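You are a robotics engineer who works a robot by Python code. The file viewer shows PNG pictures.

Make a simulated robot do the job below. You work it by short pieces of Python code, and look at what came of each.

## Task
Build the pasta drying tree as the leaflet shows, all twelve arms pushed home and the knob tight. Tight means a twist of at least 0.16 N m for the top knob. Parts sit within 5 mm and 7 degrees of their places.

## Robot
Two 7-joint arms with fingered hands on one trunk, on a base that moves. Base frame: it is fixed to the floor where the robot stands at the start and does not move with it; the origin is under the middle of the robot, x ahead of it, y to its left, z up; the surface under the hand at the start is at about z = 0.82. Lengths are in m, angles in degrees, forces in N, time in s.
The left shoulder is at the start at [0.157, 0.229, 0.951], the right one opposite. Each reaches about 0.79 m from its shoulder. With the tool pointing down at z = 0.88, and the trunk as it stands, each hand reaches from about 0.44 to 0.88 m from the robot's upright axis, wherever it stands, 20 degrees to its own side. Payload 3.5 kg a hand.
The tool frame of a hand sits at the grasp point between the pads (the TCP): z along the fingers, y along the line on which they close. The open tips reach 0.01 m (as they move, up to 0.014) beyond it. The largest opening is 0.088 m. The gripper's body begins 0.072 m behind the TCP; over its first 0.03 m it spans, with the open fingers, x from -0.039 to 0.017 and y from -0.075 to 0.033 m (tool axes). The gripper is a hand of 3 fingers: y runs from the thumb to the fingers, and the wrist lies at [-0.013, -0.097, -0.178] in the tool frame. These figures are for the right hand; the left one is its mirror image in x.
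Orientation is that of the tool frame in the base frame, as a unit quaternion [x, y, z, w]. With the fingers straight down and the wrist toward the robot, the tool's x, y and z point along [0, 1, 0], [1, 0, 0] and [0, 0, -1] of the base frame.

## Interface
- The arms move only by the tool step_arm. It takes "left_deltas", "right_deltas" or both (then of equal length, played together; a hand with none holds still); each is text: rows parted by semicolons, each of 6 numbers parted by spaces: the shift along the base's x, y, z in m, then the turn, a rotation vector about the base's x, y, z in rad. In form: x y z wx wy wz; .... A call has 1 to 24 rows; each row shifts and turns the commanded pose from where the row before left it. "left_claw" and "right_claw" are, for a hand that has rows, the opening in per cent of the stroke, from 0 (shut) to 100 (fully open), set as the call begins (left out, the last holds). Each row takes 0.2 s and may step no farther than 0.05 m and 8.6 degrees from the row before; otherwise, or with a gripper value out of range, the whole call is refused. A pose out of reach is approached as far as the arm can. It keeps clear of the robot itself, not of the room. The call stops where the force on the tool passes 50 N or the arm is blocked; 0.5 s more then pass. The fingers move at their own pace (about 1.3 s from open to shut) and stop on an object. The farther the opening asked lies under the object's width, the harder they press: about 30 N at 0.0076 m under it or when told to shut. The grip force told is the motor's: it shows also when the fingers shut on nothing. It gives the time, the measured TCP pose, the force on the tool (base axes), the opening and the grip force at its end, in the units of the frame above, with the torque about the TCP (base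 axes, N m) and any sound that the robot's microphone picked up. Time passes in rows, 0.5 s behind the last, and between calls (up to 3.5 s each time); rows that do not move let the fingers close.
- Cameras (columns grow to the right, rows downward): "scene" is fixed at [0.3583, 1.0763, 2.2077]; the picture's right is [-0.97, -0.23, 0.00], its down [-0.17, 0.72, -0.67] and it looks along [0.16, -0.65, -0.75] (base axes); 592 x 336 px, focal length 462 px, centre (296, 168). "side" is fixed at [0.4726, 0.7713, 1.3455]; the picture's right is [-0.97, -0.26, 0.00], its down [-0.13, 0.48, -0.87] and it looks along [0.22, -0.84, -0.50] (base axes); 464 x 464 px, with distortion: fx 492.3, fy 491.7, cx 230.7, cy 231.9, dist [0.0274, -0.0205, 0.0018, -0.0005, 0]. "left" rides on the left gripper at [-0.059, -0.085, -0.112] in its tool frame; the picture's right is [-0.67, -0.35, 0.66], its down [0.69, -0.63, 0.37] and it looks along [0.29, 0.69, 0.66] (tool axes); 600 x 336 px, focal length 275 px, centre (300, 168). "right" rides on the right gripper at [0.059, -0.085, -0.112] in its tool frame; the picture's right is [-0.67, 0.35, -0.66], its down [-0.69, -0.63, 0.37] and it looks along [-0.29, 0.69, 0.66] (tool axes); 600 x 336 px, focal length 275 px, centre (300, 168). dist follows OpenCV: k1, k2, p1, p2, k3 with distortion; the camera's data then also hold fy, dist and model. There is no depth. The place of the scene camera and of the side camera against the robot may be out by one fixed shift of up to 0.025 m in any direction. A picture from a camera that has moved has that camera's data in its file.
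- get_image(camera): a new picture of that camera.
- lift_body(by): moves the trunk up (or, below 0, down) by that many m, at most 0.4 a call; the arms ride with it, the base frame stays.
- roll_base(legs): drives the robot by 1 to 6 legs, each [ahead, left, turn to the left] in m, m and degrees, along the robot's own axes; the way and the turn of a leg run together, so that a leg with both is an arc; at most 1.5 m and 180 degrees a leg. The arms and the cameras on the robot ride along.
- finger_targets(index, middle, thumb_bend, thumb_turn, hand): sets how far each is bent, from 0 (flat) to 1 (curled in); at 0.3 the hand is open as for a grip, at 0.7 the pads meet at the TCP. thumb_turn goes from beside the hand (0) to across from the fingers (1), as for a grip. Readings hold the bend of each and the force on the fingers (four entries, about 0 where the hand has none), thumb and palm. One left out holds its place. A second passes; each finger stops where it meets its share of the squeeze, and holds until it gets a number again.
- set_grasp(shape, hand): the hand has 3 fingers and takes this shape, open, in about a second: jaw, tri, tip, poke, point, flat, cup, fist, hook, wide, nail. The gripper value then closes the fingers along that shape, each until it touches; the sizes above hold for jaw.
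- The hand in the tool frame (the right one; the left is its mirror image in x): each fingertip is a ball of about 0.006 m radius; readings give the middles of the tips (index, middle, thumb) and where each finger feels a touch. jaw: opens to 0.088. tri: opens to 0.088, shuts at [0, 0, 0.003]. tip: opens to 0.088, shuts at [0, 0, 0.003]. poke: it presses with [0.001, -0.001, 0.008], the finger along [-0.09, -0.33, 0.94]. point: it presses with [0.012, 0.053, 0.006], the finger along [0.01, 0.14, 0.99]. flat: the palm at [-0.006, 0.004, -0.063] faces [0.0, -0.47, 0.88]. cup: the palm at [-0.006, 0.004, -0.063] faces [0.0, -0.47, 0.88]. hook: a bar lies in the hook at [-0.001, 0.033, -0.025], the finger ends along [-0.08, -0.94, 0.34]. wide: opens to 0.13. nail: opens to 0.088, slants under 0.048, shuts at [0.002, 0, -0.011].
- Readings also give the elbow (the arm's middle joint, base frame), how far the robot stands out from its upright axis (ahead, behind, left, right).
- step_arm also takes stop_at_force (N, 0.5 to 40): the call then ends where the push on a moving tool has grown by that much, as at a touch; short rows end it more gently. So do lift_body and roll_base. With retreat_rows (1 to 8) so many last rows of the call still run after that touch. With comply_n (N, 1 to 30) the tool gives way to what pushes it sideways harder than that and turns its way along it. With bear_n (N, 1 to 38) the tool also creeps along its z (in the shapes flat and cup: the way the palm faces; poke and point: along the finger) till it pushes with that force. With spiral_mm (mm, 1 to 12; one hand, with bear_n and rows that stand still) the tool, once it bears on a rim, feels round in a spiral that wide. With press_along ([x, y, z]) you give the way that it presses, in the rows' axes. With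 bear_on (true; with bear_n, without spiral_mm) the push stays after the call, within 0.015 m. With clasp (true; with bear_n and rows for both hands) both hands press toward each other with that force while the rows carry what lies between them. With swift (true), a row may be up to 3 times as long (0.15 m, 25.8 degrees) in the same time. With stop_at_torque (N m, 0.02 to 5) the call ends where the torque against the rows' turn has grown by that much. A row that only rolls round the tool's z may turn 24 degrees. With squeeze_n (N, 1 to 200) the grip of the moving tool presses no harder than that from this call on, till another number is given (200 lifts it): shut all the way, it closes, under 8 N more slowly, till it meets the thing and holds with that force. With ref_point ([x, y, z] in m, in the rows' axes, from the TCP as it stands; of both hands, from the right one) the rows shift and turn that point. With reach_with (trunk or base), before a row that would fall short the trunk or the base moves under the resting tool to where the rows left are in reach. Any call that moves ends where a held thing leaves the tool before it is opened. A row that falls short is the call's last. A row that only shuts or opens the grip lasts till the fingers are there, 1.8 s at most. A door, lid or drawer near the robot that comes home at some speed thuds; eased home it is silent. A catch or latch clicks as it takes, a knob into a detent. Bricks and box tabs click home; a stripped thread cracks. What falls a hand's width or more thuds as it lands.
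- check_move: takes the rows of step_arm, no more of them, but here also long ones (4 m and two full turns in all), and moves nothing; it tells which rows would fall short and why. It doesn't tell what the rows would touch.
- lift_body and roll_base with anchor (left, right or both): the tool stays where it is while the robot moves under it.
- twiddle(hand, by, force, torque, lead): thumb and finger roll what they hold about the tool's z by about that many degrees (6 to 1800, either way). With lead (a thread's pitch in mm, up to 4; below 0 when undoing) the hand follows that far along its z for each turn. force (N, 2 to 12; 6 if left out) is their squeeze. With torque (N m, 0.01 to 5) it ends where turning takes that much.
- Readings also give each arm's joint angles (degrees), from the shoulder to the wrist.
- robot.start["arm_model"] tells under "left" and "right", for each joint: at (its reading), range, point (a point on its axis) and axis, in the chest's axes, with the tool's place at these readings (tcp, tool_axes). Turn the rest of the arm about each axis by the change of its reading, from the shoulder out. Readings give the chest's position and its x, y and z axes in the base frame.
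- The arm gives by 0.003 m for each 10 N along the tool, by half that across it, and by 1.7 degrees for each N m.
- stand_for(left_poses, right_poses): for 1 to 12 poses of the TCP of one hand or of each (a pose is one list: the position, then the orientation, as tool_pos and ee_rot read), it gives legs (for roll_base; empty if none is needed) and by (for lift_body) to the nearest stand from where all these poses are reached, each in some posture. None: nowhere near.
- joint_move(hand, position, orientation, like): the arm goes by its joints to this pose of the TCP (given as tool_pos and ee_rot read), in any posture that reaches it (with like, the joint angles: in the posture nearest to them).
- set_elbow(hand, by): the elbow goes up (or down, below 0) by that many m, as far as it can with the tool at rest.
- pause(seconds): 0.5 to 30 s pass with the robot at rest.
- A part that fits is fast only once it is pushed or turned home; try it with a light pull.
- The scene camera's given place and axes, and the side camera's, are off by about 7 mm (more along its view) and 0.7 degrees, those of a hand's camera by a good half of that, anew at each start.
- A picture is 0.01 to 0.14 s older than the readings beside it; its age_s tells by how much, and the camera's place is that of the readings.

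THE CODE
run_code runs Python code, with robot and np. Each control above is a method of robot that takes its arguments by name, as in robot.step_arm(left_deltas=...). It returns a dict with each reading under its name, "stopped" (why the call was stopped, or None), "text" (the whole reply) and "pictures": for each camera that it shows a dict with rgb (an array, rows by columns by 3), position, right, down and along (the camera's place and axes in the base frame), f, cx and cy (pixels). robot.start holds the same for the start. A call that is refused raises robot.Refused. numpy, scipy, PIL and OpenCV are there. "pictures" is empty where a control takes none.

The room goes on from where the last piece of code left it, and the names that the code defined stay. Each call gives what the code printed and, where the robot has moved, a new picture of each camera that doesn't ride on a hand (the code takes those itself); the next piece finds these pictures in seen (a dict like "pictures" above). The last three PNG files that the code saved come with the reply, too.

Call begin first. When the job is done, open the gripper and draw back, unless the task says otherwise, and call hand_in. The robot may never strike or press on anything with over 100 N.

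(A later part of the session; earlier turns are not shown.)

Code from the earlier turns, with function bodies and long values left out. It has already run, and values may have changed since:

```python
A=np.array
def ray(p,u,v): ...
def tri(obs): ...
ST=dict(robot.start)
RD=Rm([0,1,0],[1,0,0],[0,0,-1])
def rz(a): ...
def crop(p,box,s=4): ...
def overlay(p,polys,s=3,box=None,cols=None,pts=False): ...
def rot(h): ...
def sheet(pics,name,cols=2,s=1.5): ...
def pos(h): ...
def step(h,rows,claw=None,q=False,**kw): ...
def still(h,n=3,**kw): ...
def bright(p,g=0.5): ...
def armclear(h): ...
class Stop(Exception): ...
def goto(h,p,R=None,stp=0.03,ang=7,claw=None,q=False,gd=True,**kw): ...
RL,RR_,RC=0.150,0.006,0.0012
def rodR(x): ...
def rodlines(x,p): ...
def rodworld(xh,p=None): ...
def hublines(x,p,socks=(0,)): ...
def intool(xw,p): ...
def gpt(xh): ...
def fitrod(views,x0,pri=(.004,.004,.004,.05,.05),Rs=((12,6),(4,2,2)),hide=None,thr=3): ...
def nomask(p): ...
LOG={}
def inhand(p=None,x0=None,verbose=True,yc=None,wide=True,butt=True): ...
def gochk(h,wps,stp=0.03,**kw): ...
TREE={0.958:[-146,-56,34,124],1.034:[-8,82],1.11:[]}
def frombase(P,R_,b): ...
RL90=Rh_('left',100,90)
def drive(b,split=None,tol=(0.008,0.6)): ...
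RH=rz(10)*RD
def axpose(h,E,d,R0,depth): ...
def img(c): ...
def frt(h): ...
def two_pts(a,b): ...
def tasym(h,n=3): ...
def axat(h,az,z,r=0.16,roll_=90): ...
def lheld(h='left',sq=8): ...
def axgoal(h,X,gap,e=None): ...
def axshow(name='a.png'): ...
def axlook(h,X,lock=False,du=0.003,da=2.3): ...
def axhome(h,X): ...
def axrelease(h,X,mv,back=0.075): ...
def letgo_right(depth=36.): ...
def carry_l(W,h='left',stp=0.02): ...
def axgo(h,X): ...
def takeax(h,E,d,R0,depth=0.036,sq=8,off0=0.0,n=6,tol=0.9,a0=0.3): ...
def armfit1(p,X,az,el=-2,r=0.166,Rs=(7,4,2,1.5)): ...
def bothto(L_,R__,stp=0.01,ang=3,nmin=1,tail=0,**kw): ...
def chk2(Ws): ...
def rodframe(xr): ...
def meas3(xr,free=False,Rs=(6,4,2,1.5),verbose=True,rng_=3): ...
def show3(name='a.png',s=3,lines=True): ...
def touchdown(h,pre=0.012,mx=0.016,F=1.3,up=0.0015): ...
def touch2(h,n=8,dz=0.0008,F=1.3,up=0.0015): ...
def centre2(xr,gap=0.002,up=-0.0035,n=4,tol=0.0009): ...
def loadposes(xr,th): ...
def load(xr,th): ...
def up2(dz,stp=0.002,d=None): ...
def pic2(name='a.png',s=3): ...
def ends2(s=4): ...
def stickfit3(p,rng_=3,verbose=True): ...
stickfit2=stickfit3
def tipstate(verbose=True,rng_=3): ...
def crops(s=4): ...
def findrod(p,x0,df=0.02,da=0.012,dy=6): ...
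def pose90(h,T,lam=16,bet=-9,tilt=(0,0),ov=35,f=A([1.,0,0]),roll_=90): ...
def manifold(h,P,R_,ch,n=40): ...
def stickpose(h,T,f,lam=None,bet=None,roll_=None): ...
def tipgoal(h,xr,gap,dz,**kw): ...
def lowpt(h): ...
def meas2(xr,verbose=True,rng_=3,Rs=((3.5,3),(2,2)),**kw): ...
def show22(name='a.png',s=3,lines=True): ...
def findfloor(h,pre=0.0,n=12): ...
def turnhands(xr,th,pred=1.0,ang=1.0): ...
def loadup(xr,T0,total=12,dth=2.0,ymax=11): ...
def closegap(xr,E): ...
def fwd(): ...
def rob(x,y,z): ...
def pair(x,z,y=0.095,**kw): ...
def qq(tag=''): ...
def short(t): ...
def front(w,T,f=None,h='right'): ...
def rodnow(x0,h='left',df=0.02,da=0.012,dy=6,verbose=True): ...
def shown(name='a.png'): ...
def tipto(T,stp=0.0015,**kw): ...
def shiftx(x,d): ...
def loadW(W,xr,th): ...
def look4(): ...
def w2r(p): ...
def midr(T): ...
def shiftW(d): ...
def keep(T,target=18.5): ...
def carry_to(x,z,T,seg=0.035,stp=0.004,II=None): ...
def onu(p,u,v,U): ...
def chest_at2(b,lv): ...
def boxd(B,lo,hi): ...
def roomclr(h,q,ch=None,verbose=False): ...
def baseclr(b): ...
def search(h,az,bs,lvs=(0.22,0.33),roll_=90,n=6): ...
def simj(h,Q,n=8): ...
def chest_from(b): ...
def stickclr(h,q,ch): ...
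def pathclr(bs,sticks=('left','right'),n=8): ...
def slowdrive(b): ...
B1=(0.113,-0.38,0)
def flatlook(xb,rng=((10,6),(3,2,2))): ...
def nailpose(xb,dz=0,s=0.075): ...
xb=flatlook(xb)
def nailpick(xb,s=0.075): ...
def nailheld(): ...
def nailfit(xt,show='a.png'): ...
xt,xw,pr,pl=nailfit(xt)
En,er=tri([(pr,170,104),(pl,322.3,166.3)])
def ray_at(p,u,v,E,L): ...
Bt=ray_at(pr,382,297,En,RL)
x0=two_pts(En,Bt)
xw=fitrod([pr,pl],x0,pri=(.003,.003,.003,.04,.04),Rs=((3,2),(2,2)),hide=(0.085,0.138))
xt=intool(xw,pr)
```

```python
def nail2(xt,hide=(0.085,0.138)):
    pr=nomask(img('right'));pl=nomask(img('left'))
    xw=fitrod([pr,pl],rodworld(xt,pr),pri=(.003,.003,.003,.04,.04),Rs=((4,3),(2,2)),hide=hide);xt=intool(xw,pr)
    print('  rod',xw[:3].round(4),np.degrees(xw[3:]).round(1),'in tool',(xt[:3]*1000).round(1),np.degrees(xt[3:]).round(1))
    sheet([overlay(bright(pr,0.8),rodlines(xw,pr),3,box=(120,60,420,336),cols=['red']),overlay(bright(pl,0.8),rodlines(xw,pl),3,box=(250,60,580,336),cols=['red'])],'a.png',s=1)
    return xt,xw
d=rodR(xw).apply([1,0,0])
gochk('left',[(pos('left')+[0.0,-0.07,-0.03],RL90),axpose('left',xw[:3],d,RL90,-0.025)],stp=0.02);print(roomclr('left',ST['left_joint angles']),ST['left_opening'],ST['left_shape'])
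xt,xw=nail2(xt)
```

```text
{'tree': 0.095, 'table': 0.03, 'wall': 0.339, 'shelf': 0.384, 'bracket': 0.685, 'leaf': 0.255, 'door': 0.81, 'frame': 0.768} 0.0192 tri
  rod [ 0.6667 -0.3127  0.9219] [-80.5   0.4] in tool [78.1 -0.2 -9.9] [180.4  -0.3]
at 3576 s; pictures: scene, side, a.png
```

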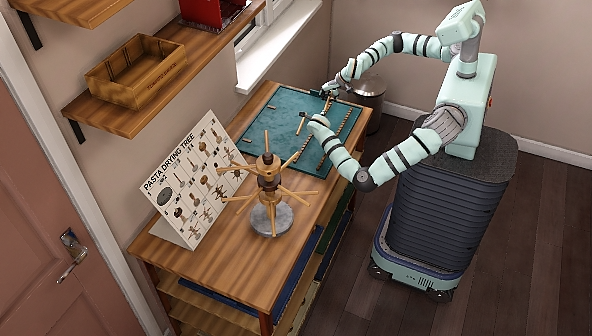

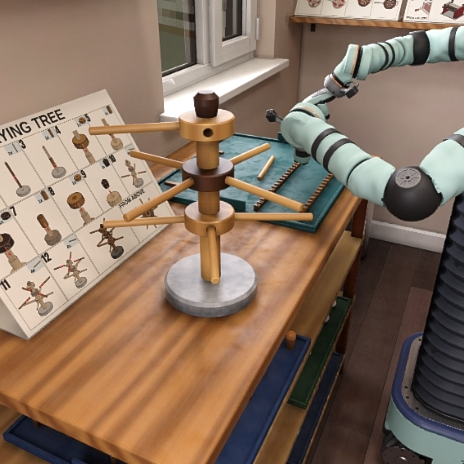

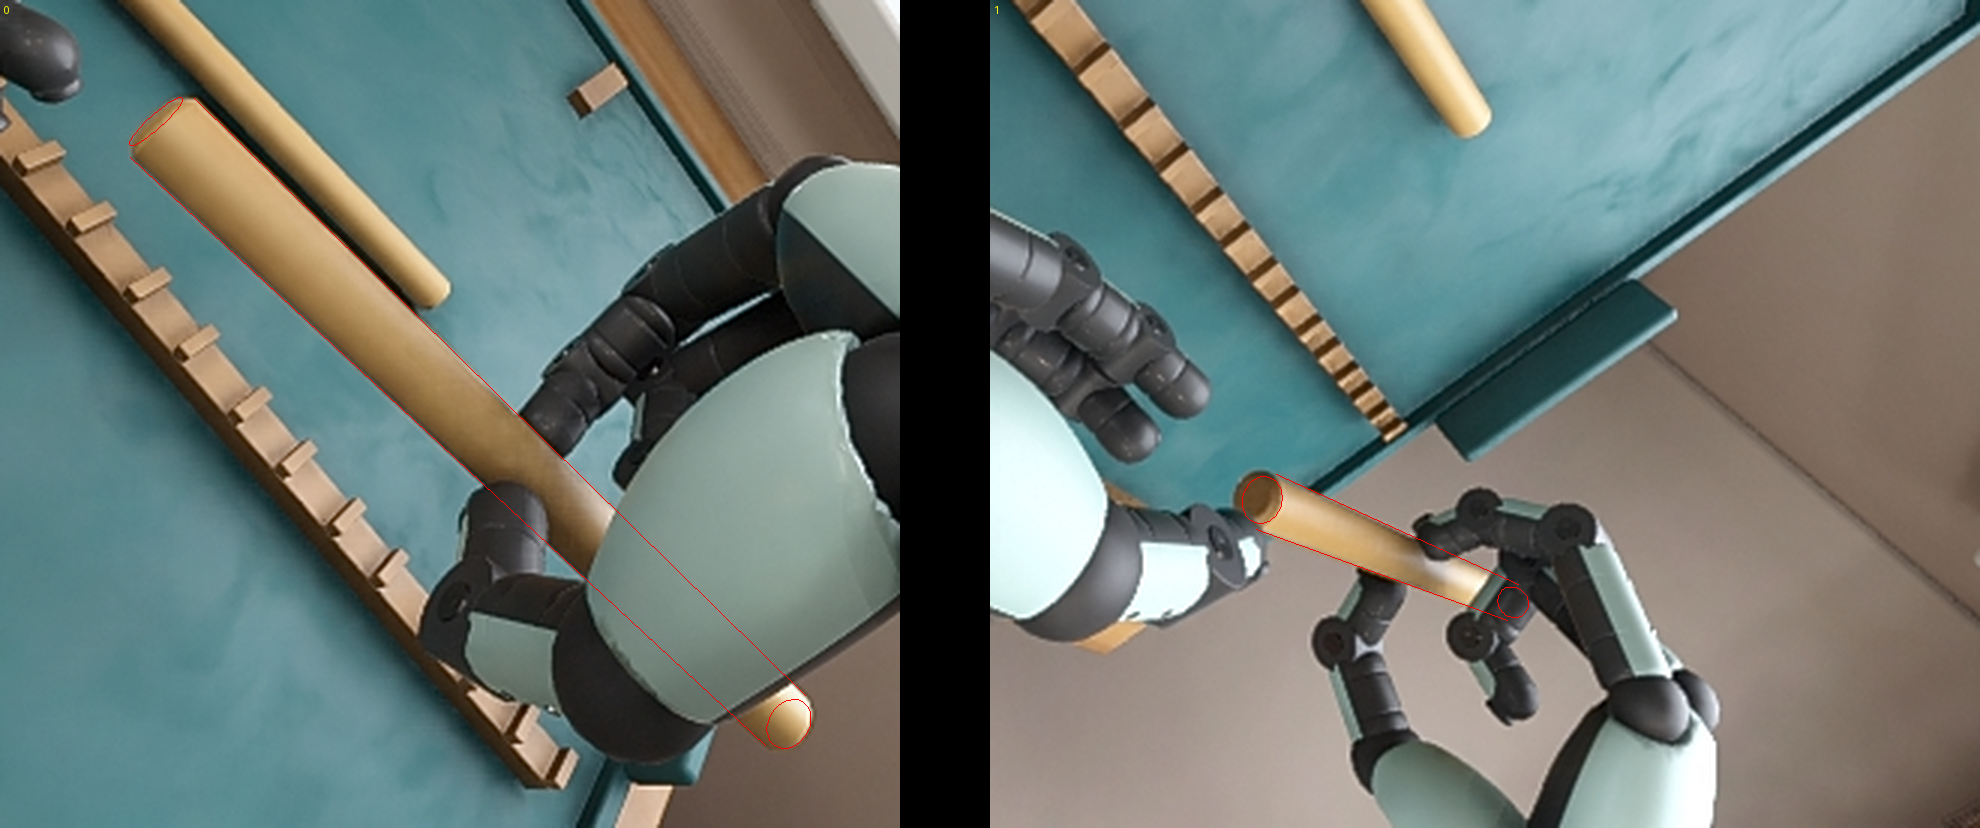

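```python
d=rodR(xw).apply([1,0,0])
offL=takeax('left',xw[:3],d,RL90,0.036,off0=0.002,n=4);frt('right')
pr=img('right');pl=img('left');sheet([crop(bright(pr,0.8),(120,60,420,336),3),crop(bright(pl,0.8),(250,60,580,336),3)],'a.png',s=1)
```

```text
elbow raised left [0.394 0.005 0.978] -> [0.409 0.027 1.029] clear 0.103 
  left asym -3.1 [[-3.8, 4.0, 3.8], [5.3, 7.1, 3.1], [0.0, -3.8, 3.0]] F [2.9 3.1 4.5] off 2.0
  left asym -0.8 [[-3.0, 3.1, 3.1], [4.7, 3.9, 2.8], [0.9, -7.0, 2.3]] F [1.2 3.  3. ] off 3.4
  left asym -0.2 [[-4.6, 3.9, 4.0], [3.8, 4.1, 3.1], [0.1, -6.2, 3.0]] F [2.1 1.6 3. ] off 3.8
  left tips [[-6.7, 7.7, 2.9], [7.2, 7.8, 3.4], [0.4, -10.0, 2.5]] F [2.9, 2.7, 4.5] touch [[-4.7, 4.4, 2.7], [4.2, 5.1, 2.5], [-0.1, -5.7, 2.4]] open 0.0053 grip 5.4 Fw [-0.5 -0.9 -0.2]
  right tips [[2.6, 7.8, -11.2], [-6.3, -1.7, -48.7], [1.4, -11.4, -11.9]] F [4.3, 0.1, 4.4] touch [[2.5, 5.1, -11.0], None, [3.1, -7.5, -11.7]] open 0.0079 grip 4.9 Fw [-0.2  0.9 -0.2]
at 3598 s; pictures: scene, side, a.png
```

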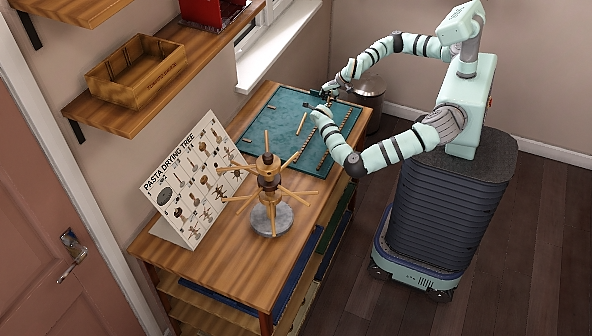

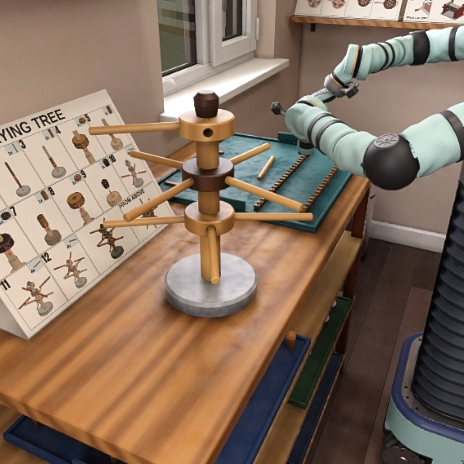

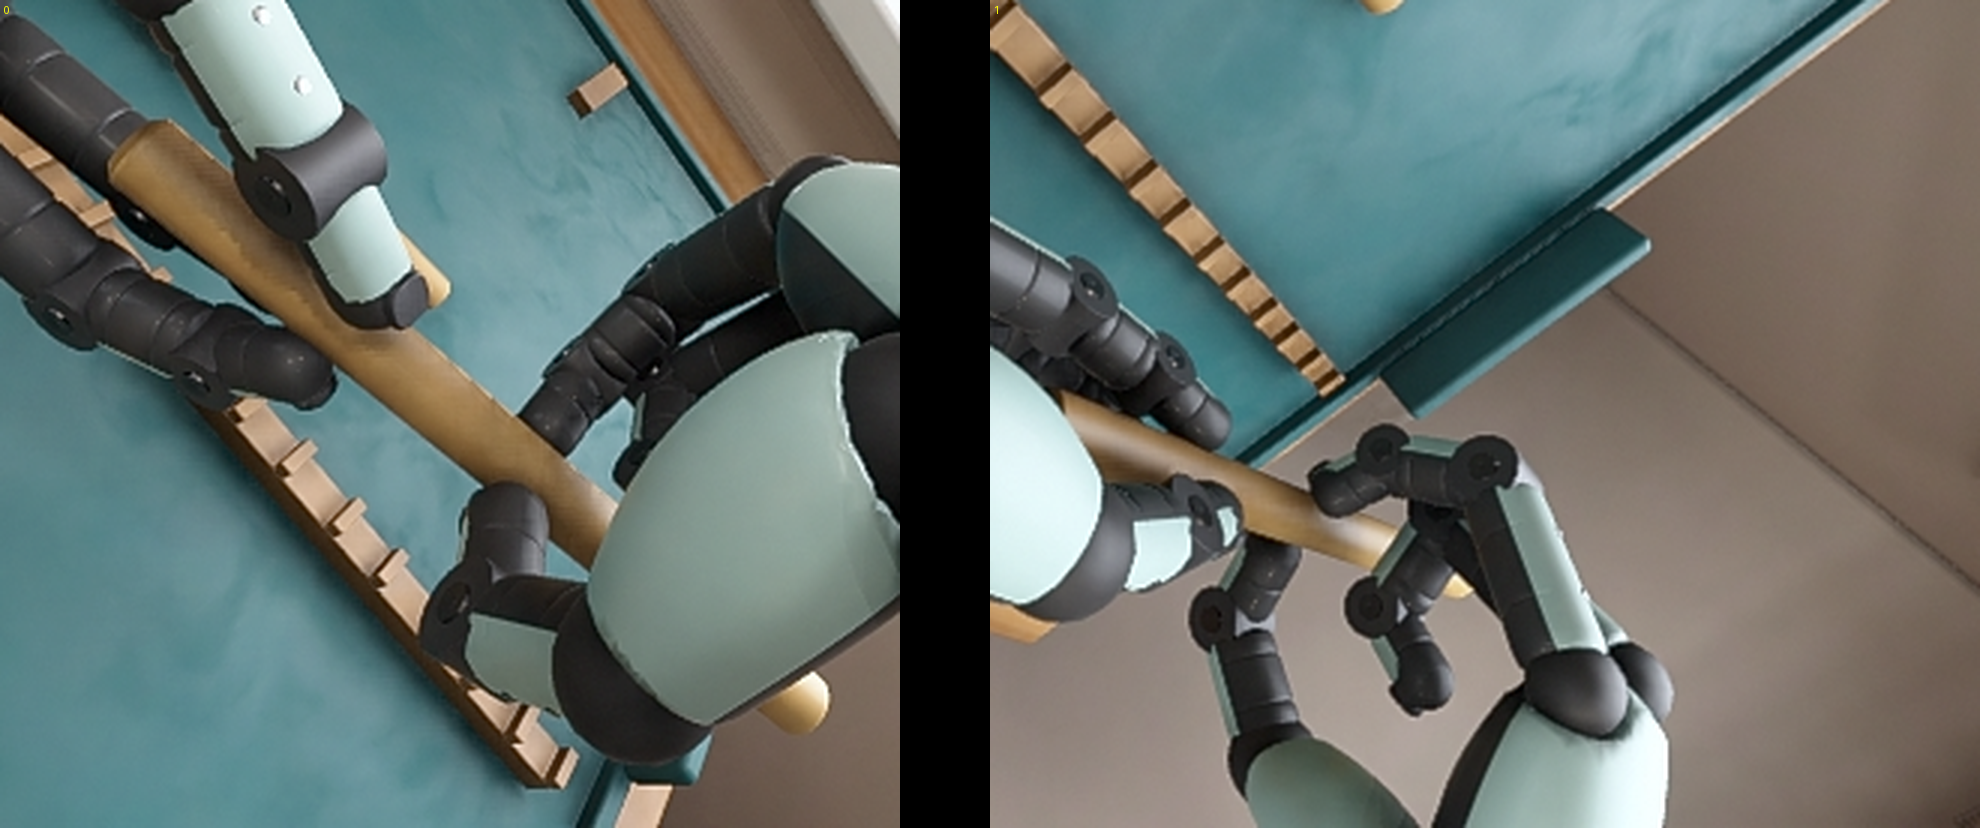

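```python
still('left',4,claw=0,squeeze_n=9,q=True);still('left',5,q=True);frt('left');a,t=tasym('left',4);print(a,t.round(1).tolist())
if lheld() and abs(a)<1.8: letgo_right();frt('left');stickfit2(img('left'))
```

```text
left tips [[-8.4, 6.2, 3.3], [7.1, 8.0, 2.8], [0.4, -10.0, 2.5]] F [3.5, 3.2, 5.6] touch [[-4.7, 4.3, 3.0], [3.9, 5.0, 3.3], [0.2, -4.7, 2.4]] open 0.0040 grip 6.6 Fw [ 1.1 -0.3  0.1]
-0.2999999999999998 [[-5.0, 4.4, 2.7], [3.9, 4.7, 3.1], [0.1, -4.7, 2.7]]
  left tips [[-7.9, 7.4, 4.5], [7.1, 8.0, 2.8], [0.7, -10.5, 2.6]] F [3.1, 3.7, 5.7] touch [[-5.1, 4.5, 4.6], [4.2, 4.4, 3.1], [-0.2, -5.1, 1.9]] open 0.0045 grip 6.7 Fw [-0.3 -1.2  0.9]
  stick left grip [-0.4  0.4  3. ] tilt,overlap [ 0.2 -2.8 37.3] tip [ -0.   -5.1 115.5] wrist->tip 0.3079
  left tips [[-7.0, 6.5, 4.6], [7.1, 8.0, 2.8], [0.7, -10.5, 2.6]] F [4.2, 3.5, 5.5] touch [[-4.9, 4.0, 4.3], [3.6, 5.4, 2.5], [0.1, -6.2, 2.8]] open 0.0043 grip 6.3 Fw [ 0.1 -1.2  0.1]
  stick left tilt -0.3 -3.1 grip [0.3 1.4] tip [ -0.2  -4.6 116.2]
at 3609 s; pictures: scene, side, a.png
```

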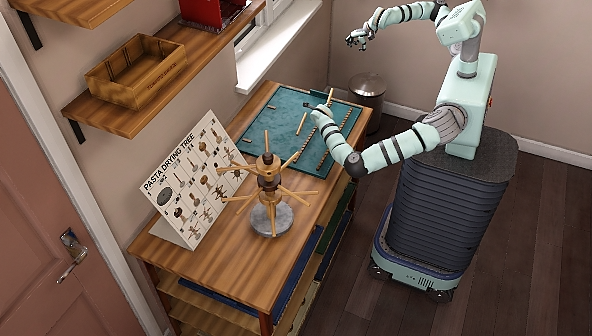

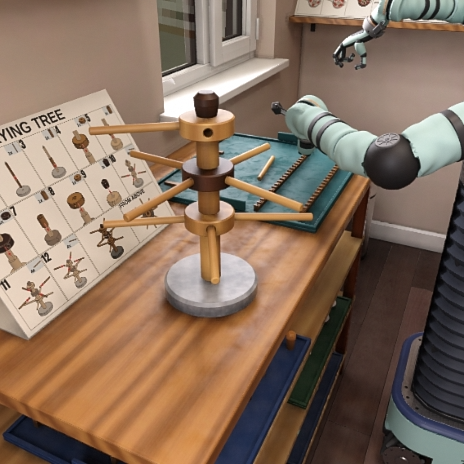

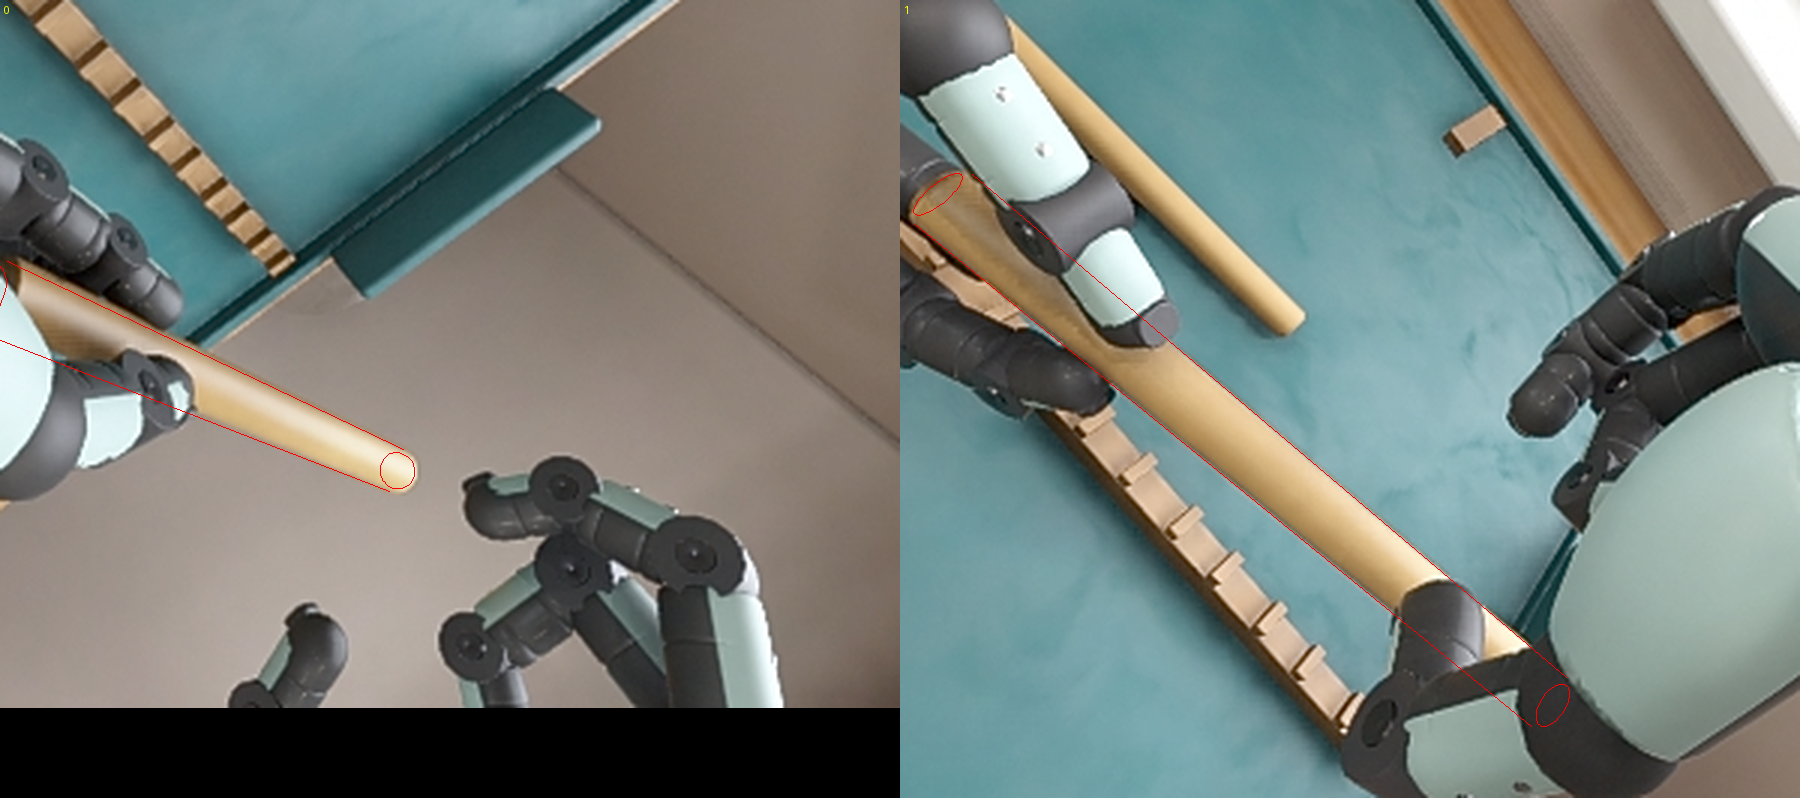

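```python
carry_l([(pos('left')+[0.0,0.03,0.11],rot('left'))])
B121=(-0.1,0.1,0)
pathclr([(-0.25,-0.38,0)],sticks=('left',));drive((-0.25,-0.38,0),tol=(0.02,1))
w=frombase(*axat('left',120.5,1.125,0.215),B121);carry_l([w]);qq()
P121=[(-0.25,0.17,0),(-0.12,0.14,0),B121];pathclr(P121,sticks=('left',))
```

```text
at [ 0.669 -0.316  1.032] tilt [-1.  -2.2] q [ 65.  57. -45.  97. -89.  65. -57.] clr (np.float64(0.101), np.float64(0.138))
(-0.25, -0.38, 0) {'l_tree': 0.101, 'base': 0.113}
base [-0.243 -0.384  0.9  ]  []
  at [ 0.398 -0.066  1.125] tilt [-0.6 -1.9] q [ 71.  72. -40.  68. -82.  83. -75.] clr (np.float64(0.227), np.float64(0.266))
 [ 71  72 -40  68 -82  83 -75] [ 75  79 -55 114  90 -92  93] elbows [0.26 0.47 1.15] trunk [-0.222, 0.233]
(-0.25, 0.17, 0) {'l_stick': 0.09}
(-0.12, 0.14, 0) {'l_stick': 0.094}
(-0.1, 0.1, 0) {'l_stick': 0.049}
at 3619 s; pictures: scene, side
```

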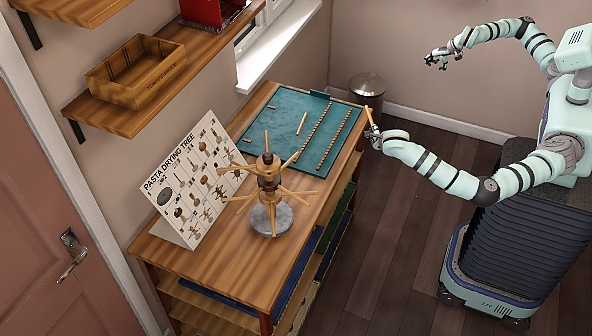

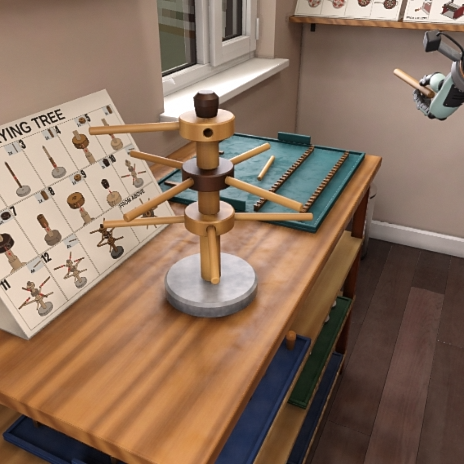

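```python
drive((-0.27,-0.1,0),tol=(0.02,0.8));drive((-0.25,0.17,0),tol=(0.02,0.8));drive(P121[1],tol=(0.012,0.8));drive(B121,tol=(0.01,0.8))
print(lheld());X=A([0.655,0.2212,1.1116,120.5,0,0])
X,e,dd,p=axlook('left',X,du=0.008,da=4)
goto('left',*axgoal('left',X,0.045),stp=0.008,ang=3,stop_at_force=3,q=True)
X,e,dd,p=axlook('left',X,du=0.004,da=3);axshow();print(X,roomclr('left',ST['left_joint angles']))
```

```text
base [-0.267 -0.105 -0.8  ]  []
base [-0.272 -0.103  0.2  ]  []
base [-0.243  0.167  0.2  ]  []
base [-0.123  0.142  0.   ]  []
base [-0.099  0.101 -0.2  ]  []
True
  hub [  0.6558   0.2205   1.1107 121.5398] tip (gap,side,up) [60.3 -5.7 17.6] angles [-0.3 -2.1] tilt [-0.3 -2.1] gy 1.8
  hub [  0.658    0.2179   1.1103 120.9707] tip (gap,side,up) [49.1  0.3  0.4] angles [ 1.1 -0.5] tilt [-0.5 -2. ] gy 1.7
[  0.658    0.2179   1.1103 120.9707   0.0005   0.0092] {'tree': 0.144, 'table': 0.223, 'wall': 0.503, 'shelf': 0.34, 'bracket': 0.362, 'leaf': 0.406, 'door': 0.459, 'frame': 0.475}
at 3630 s; pictures: scene, side, a.png
```

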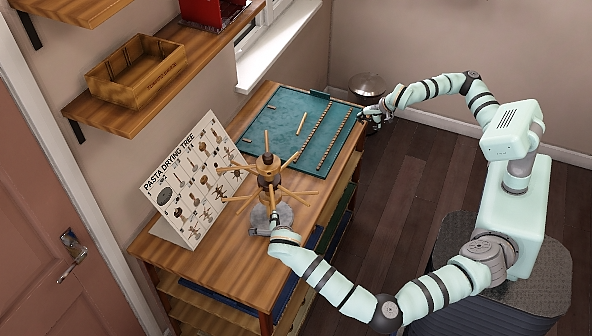

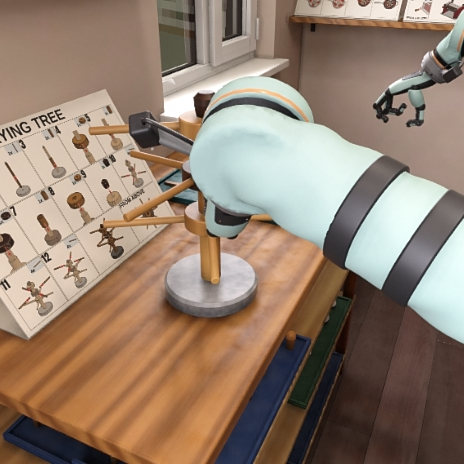

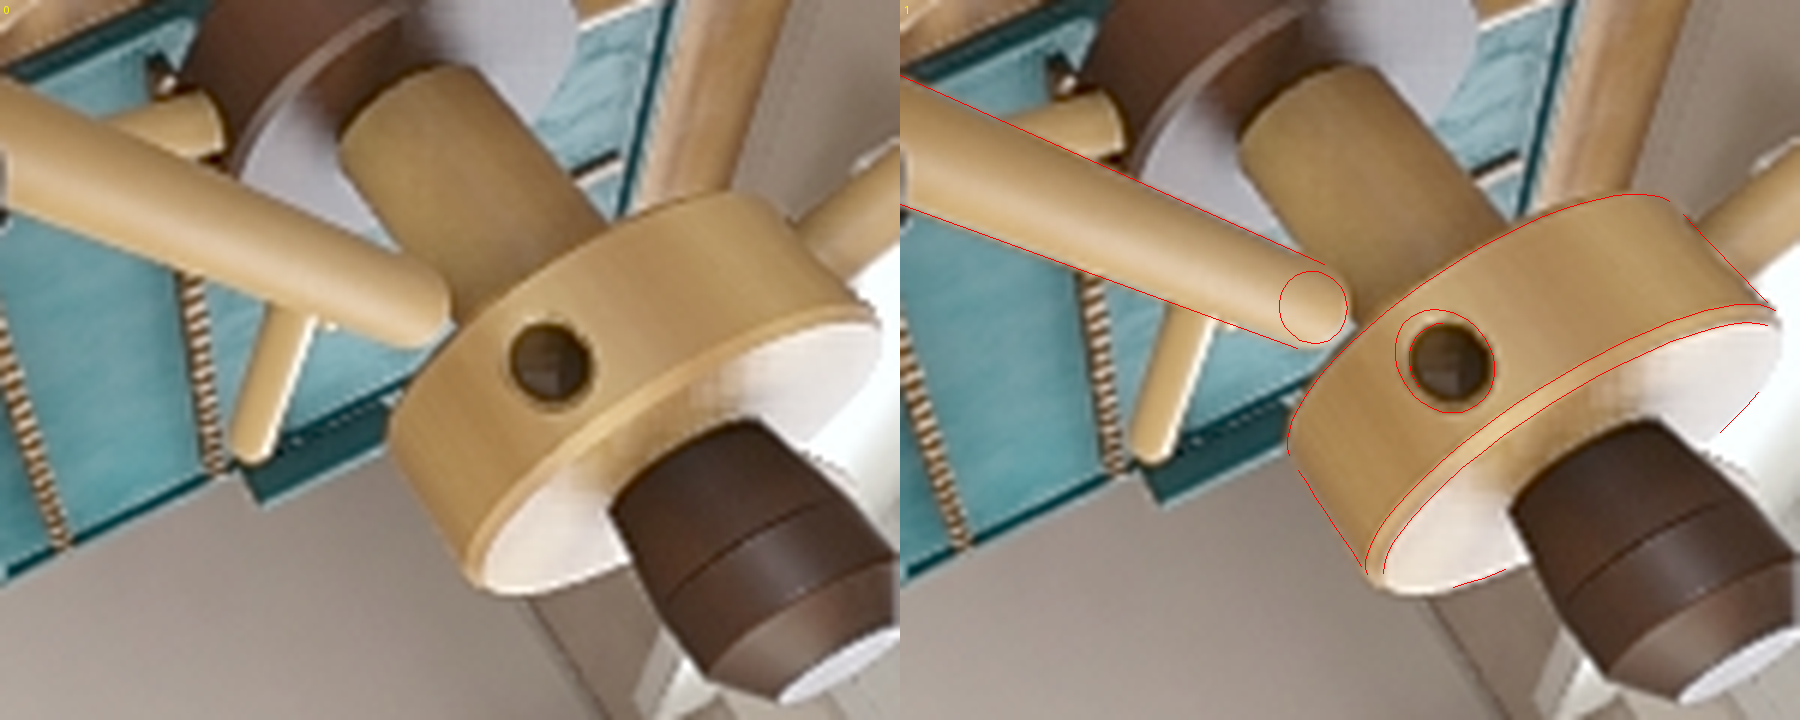

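```python
X,dep,mv=axgo('left',X)
```

```text
hub [  0.6561   0.2206   1.1102 121.2218] tip (gap,side,up) [27.4 -0.3 -0.5] angles [-0.2  0.6] tilt [-0.6 -1.8] gy 1.7
  hub [  0.6556   0.2201   1.1103 121.2218] tip (gap,side,up) [11.7  0.2 -0. ] angles [-0.4  0.1] tilt [-0.5 -1.8] gy 1.7
  entered: hand depth 8.0 hub gave 0.3 F [-0.1  0.3 -0.3]
at 3634 s; pictures: scene, side, a.png
```

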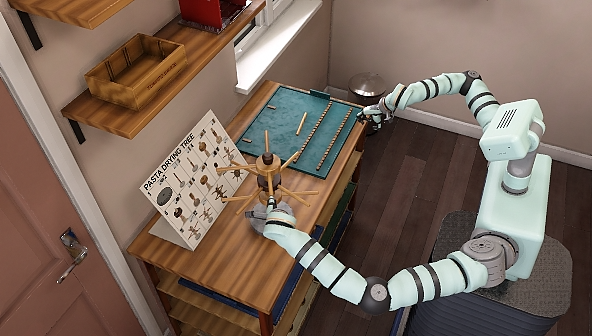

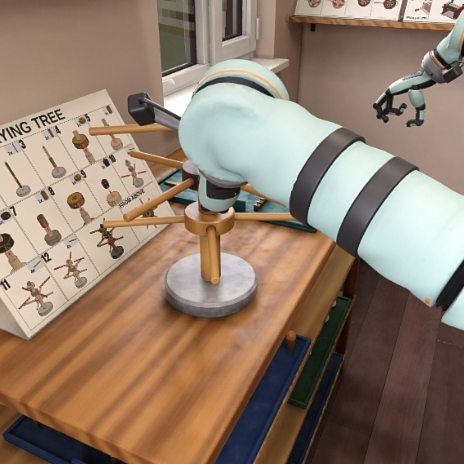

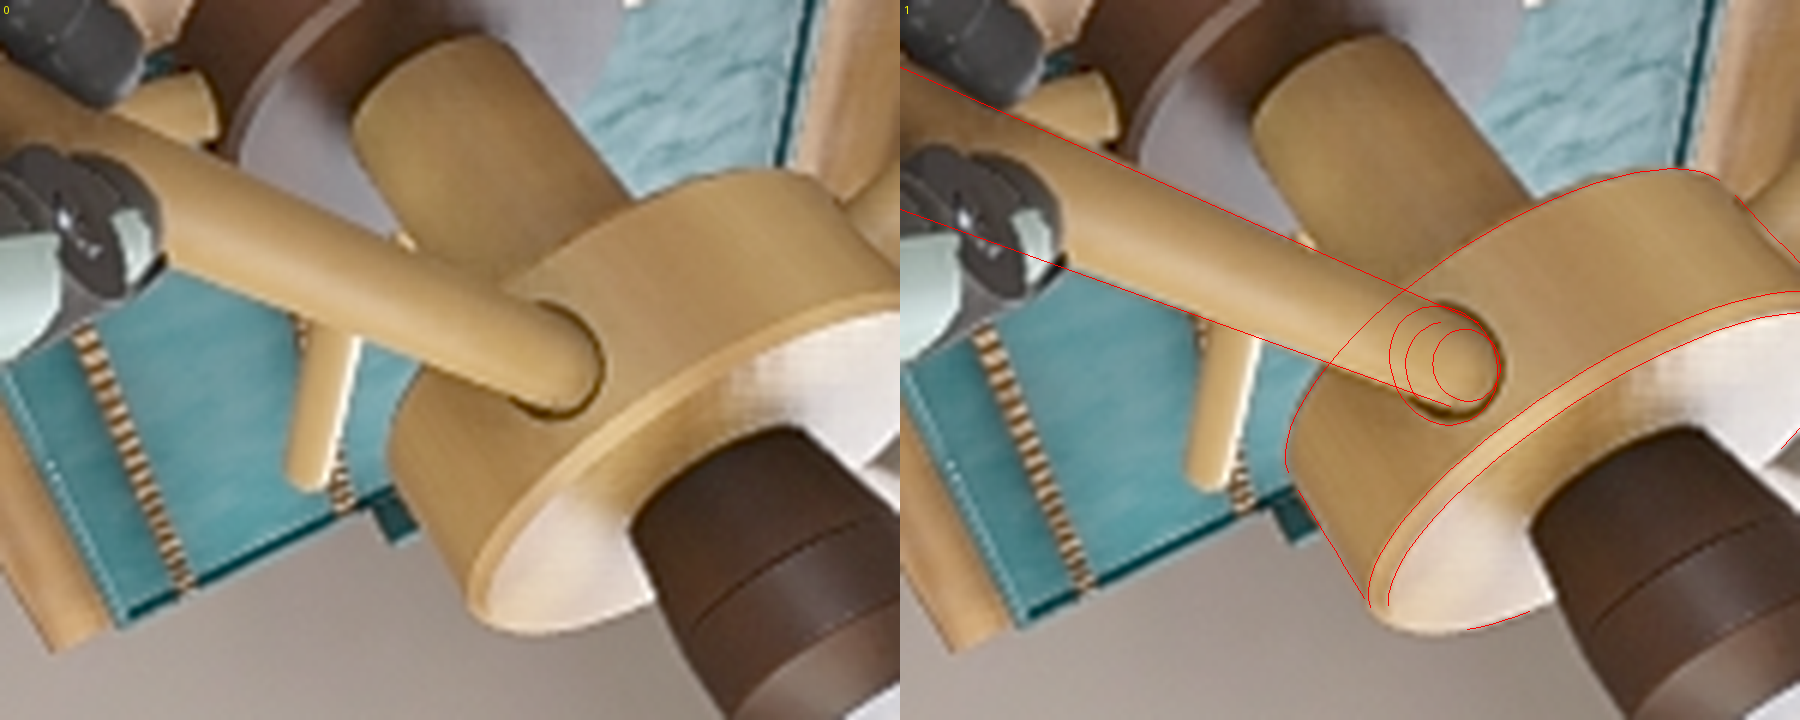

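```python
dep,mv=axhome('left',X);axshow()
if dep-mv>0.0215:
    p,X2,x0=axrelease('left',X,mv);TREE[1.11].append(121)
    y,xa=armfit1(p,X2,X[3]);print(y)
    overlay(bright(p,0.7),hublines(X2,p)+rodlines(xa,p),3,cols=['red']).save('b.png');print(X2);LOG['v121']=p
```

```text
hand 16.1 hub gave -0.5 net 16.7 Fax -0.0 []
  hand 22.8 hub gave -0.2 net 23.0 Fax 1.0 []
  hand 25.1 hub gave 2.1 net 22.9 Fax 1.3 []
  hand 27.8 hub gave 4.7 net 23.2 Fax 0.9 []
[120.9823  -2.3469]
[  0.6572   0.2189   1.1107 121.2218  -0.0019   0.0044]
at 3648 s; pictures: scene, side, a.png, b.png
```

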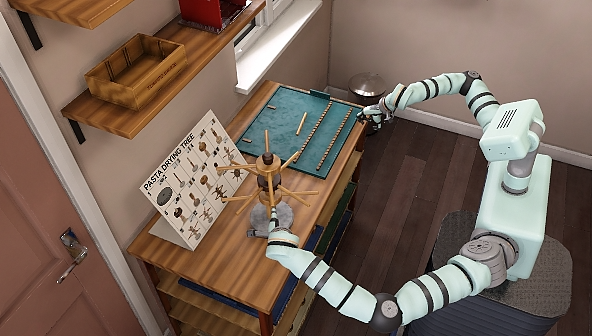

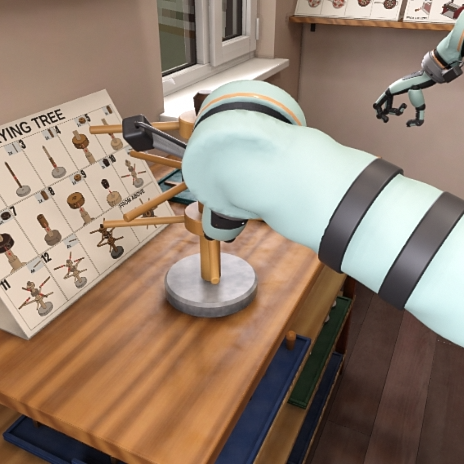

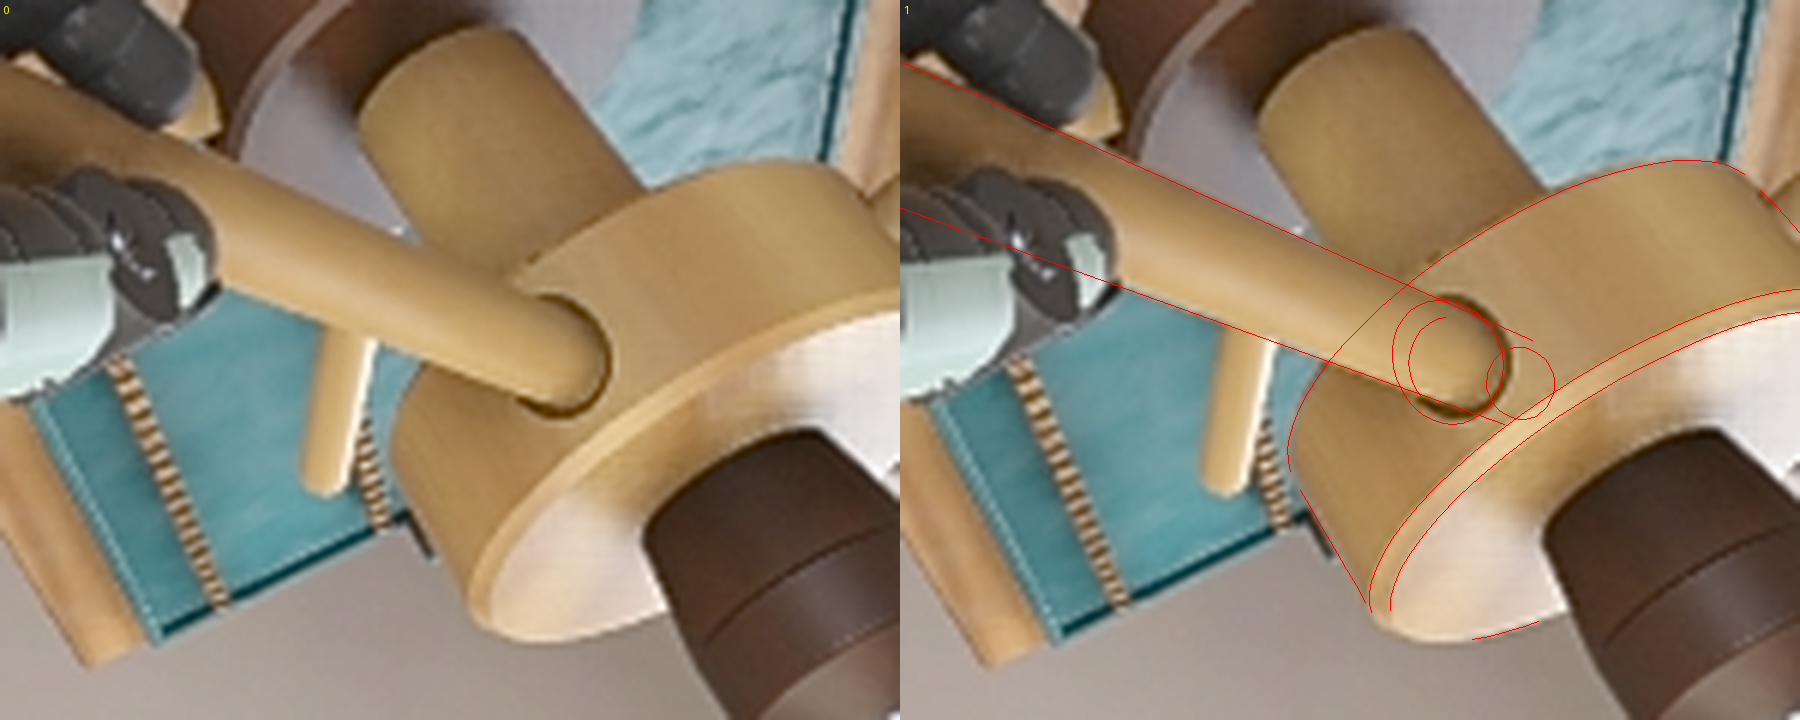

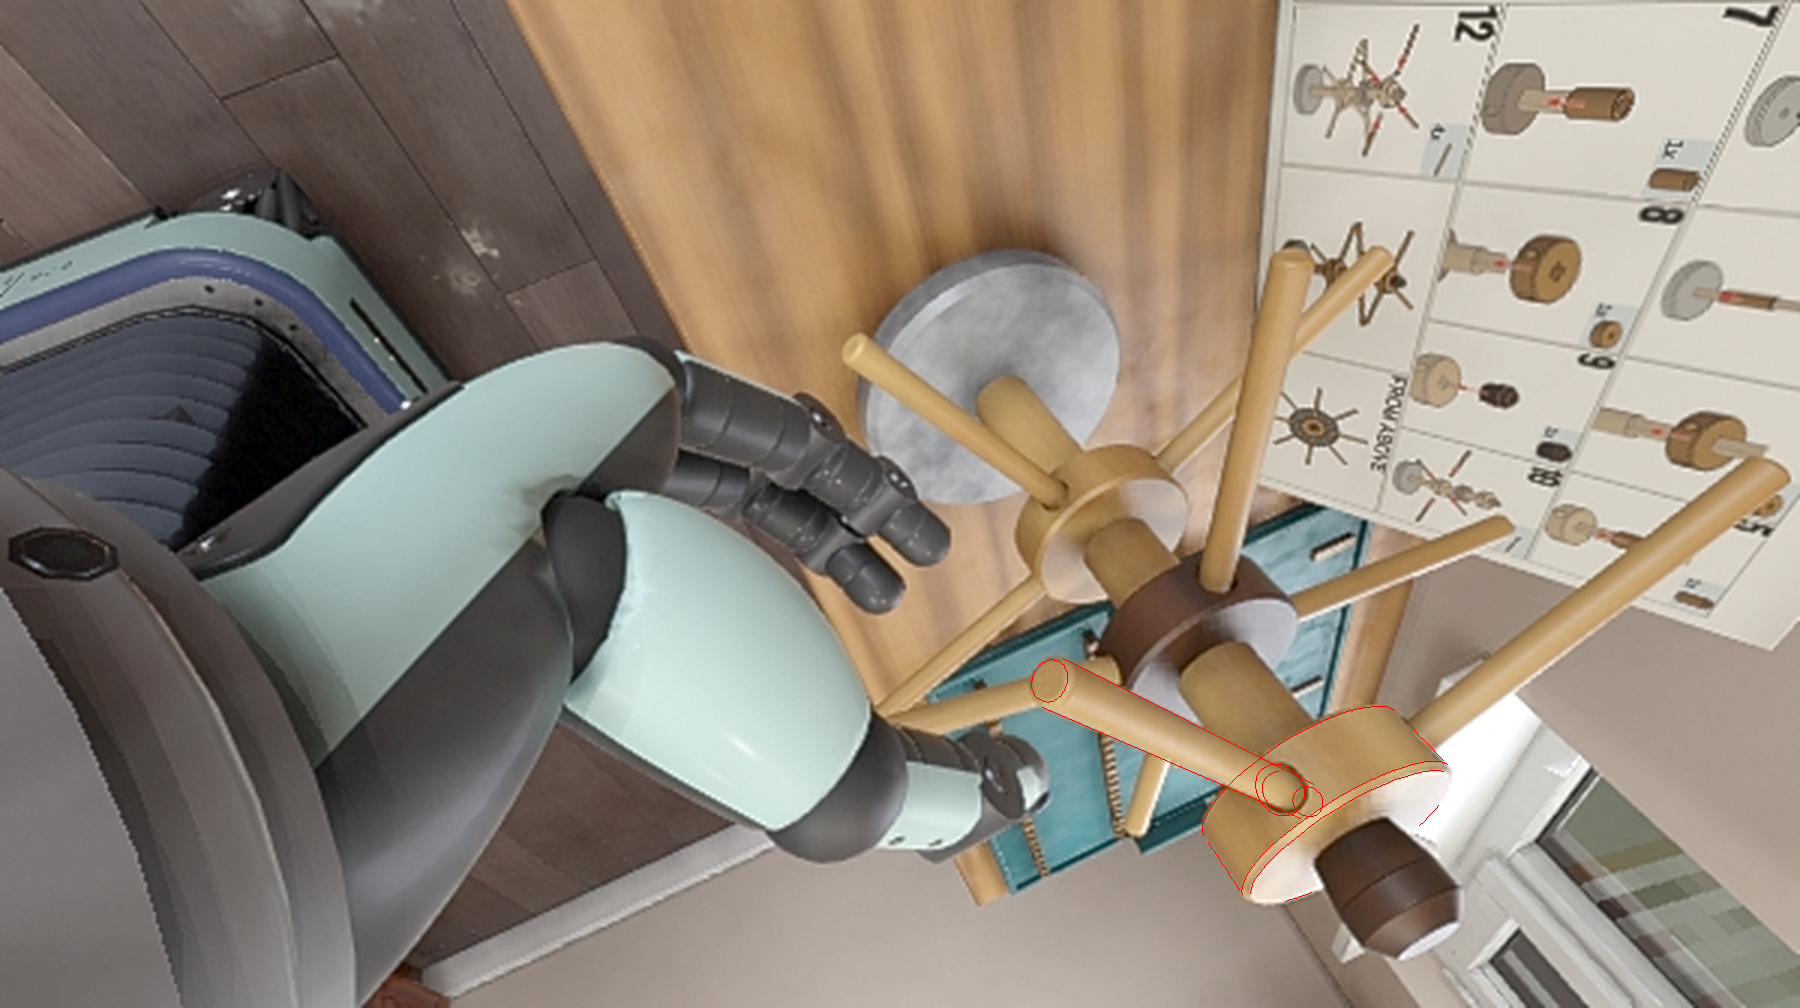

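```python
goto('left',pos('left')+rz(121).apply([0.03,0,0])+[0,0,0.02],stp=0.015,q=True,stop_at_force=3);still('left',1,claw=24,q=True)
PB=[(-0.3,0.13,0),(-0.3,-0.38,0)];pathclr(PB,sticks=())
for b in PB: drive(b,tol=(0.02,1))
gochk('left',[frombase(A([0.66,-0.15,1.09]),RL90,B1)]);qq()
pathclr([B1],sticks=());drive(B1,tol=(0.012,0.8))
still('right',2,claw=27,q=True)
x7=two_pts(A([0.764,-0.293,0.8332])-rz(-84).apply([0.075,0,0]),A([0.764,-0.293,0.8332])+rz(-84).apply([0.075,0,0]))
gochk('right',[(A([0.72,-0.45,0.97]),rz(0)*RD),nailpose(x7,0.08),nailpose(x7,0.035)],stp=0.02,stop_at_force=4)
x7=flatlook(x7);print(armclear('right'),roomclr('left',ST['left_joint angles']))
```

```text
(-0.3, 0.13, 0) {'l_tree': 0.108}
(-0.3, -0.38, 0) {}
base [-0.3    0.132 -0.3  ]  []
base [-0.301 -0.374 -0.5  ]  []
 [ 61  76 -37  88 -74  84 -83] [ 75  79 -55 114  90 -92  93] elbows [0.23 0.49 1.13] trunk [-0.222, 0.233]
(0.113, -0.38, 0) {'l_tree': 0.087, 'base': 0.117}
base [ 0.113 -0.381 -0.6  ]  []
two views [ 0.7506 -0.2239  0.8332] -82.0 right only [ 0.7505 -0.2259  0.8332] -81.6
0.13563869040789361 {'tree': 0.088, 'table': 0.197, 'wall': 0.337, 'shelf': 0.234, 'bracket': 0.524, 'leaf': 0.279, 'door': 0.703, 'frame': 0.654}
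at 3685 s; pictures: scene, side, a.png
```

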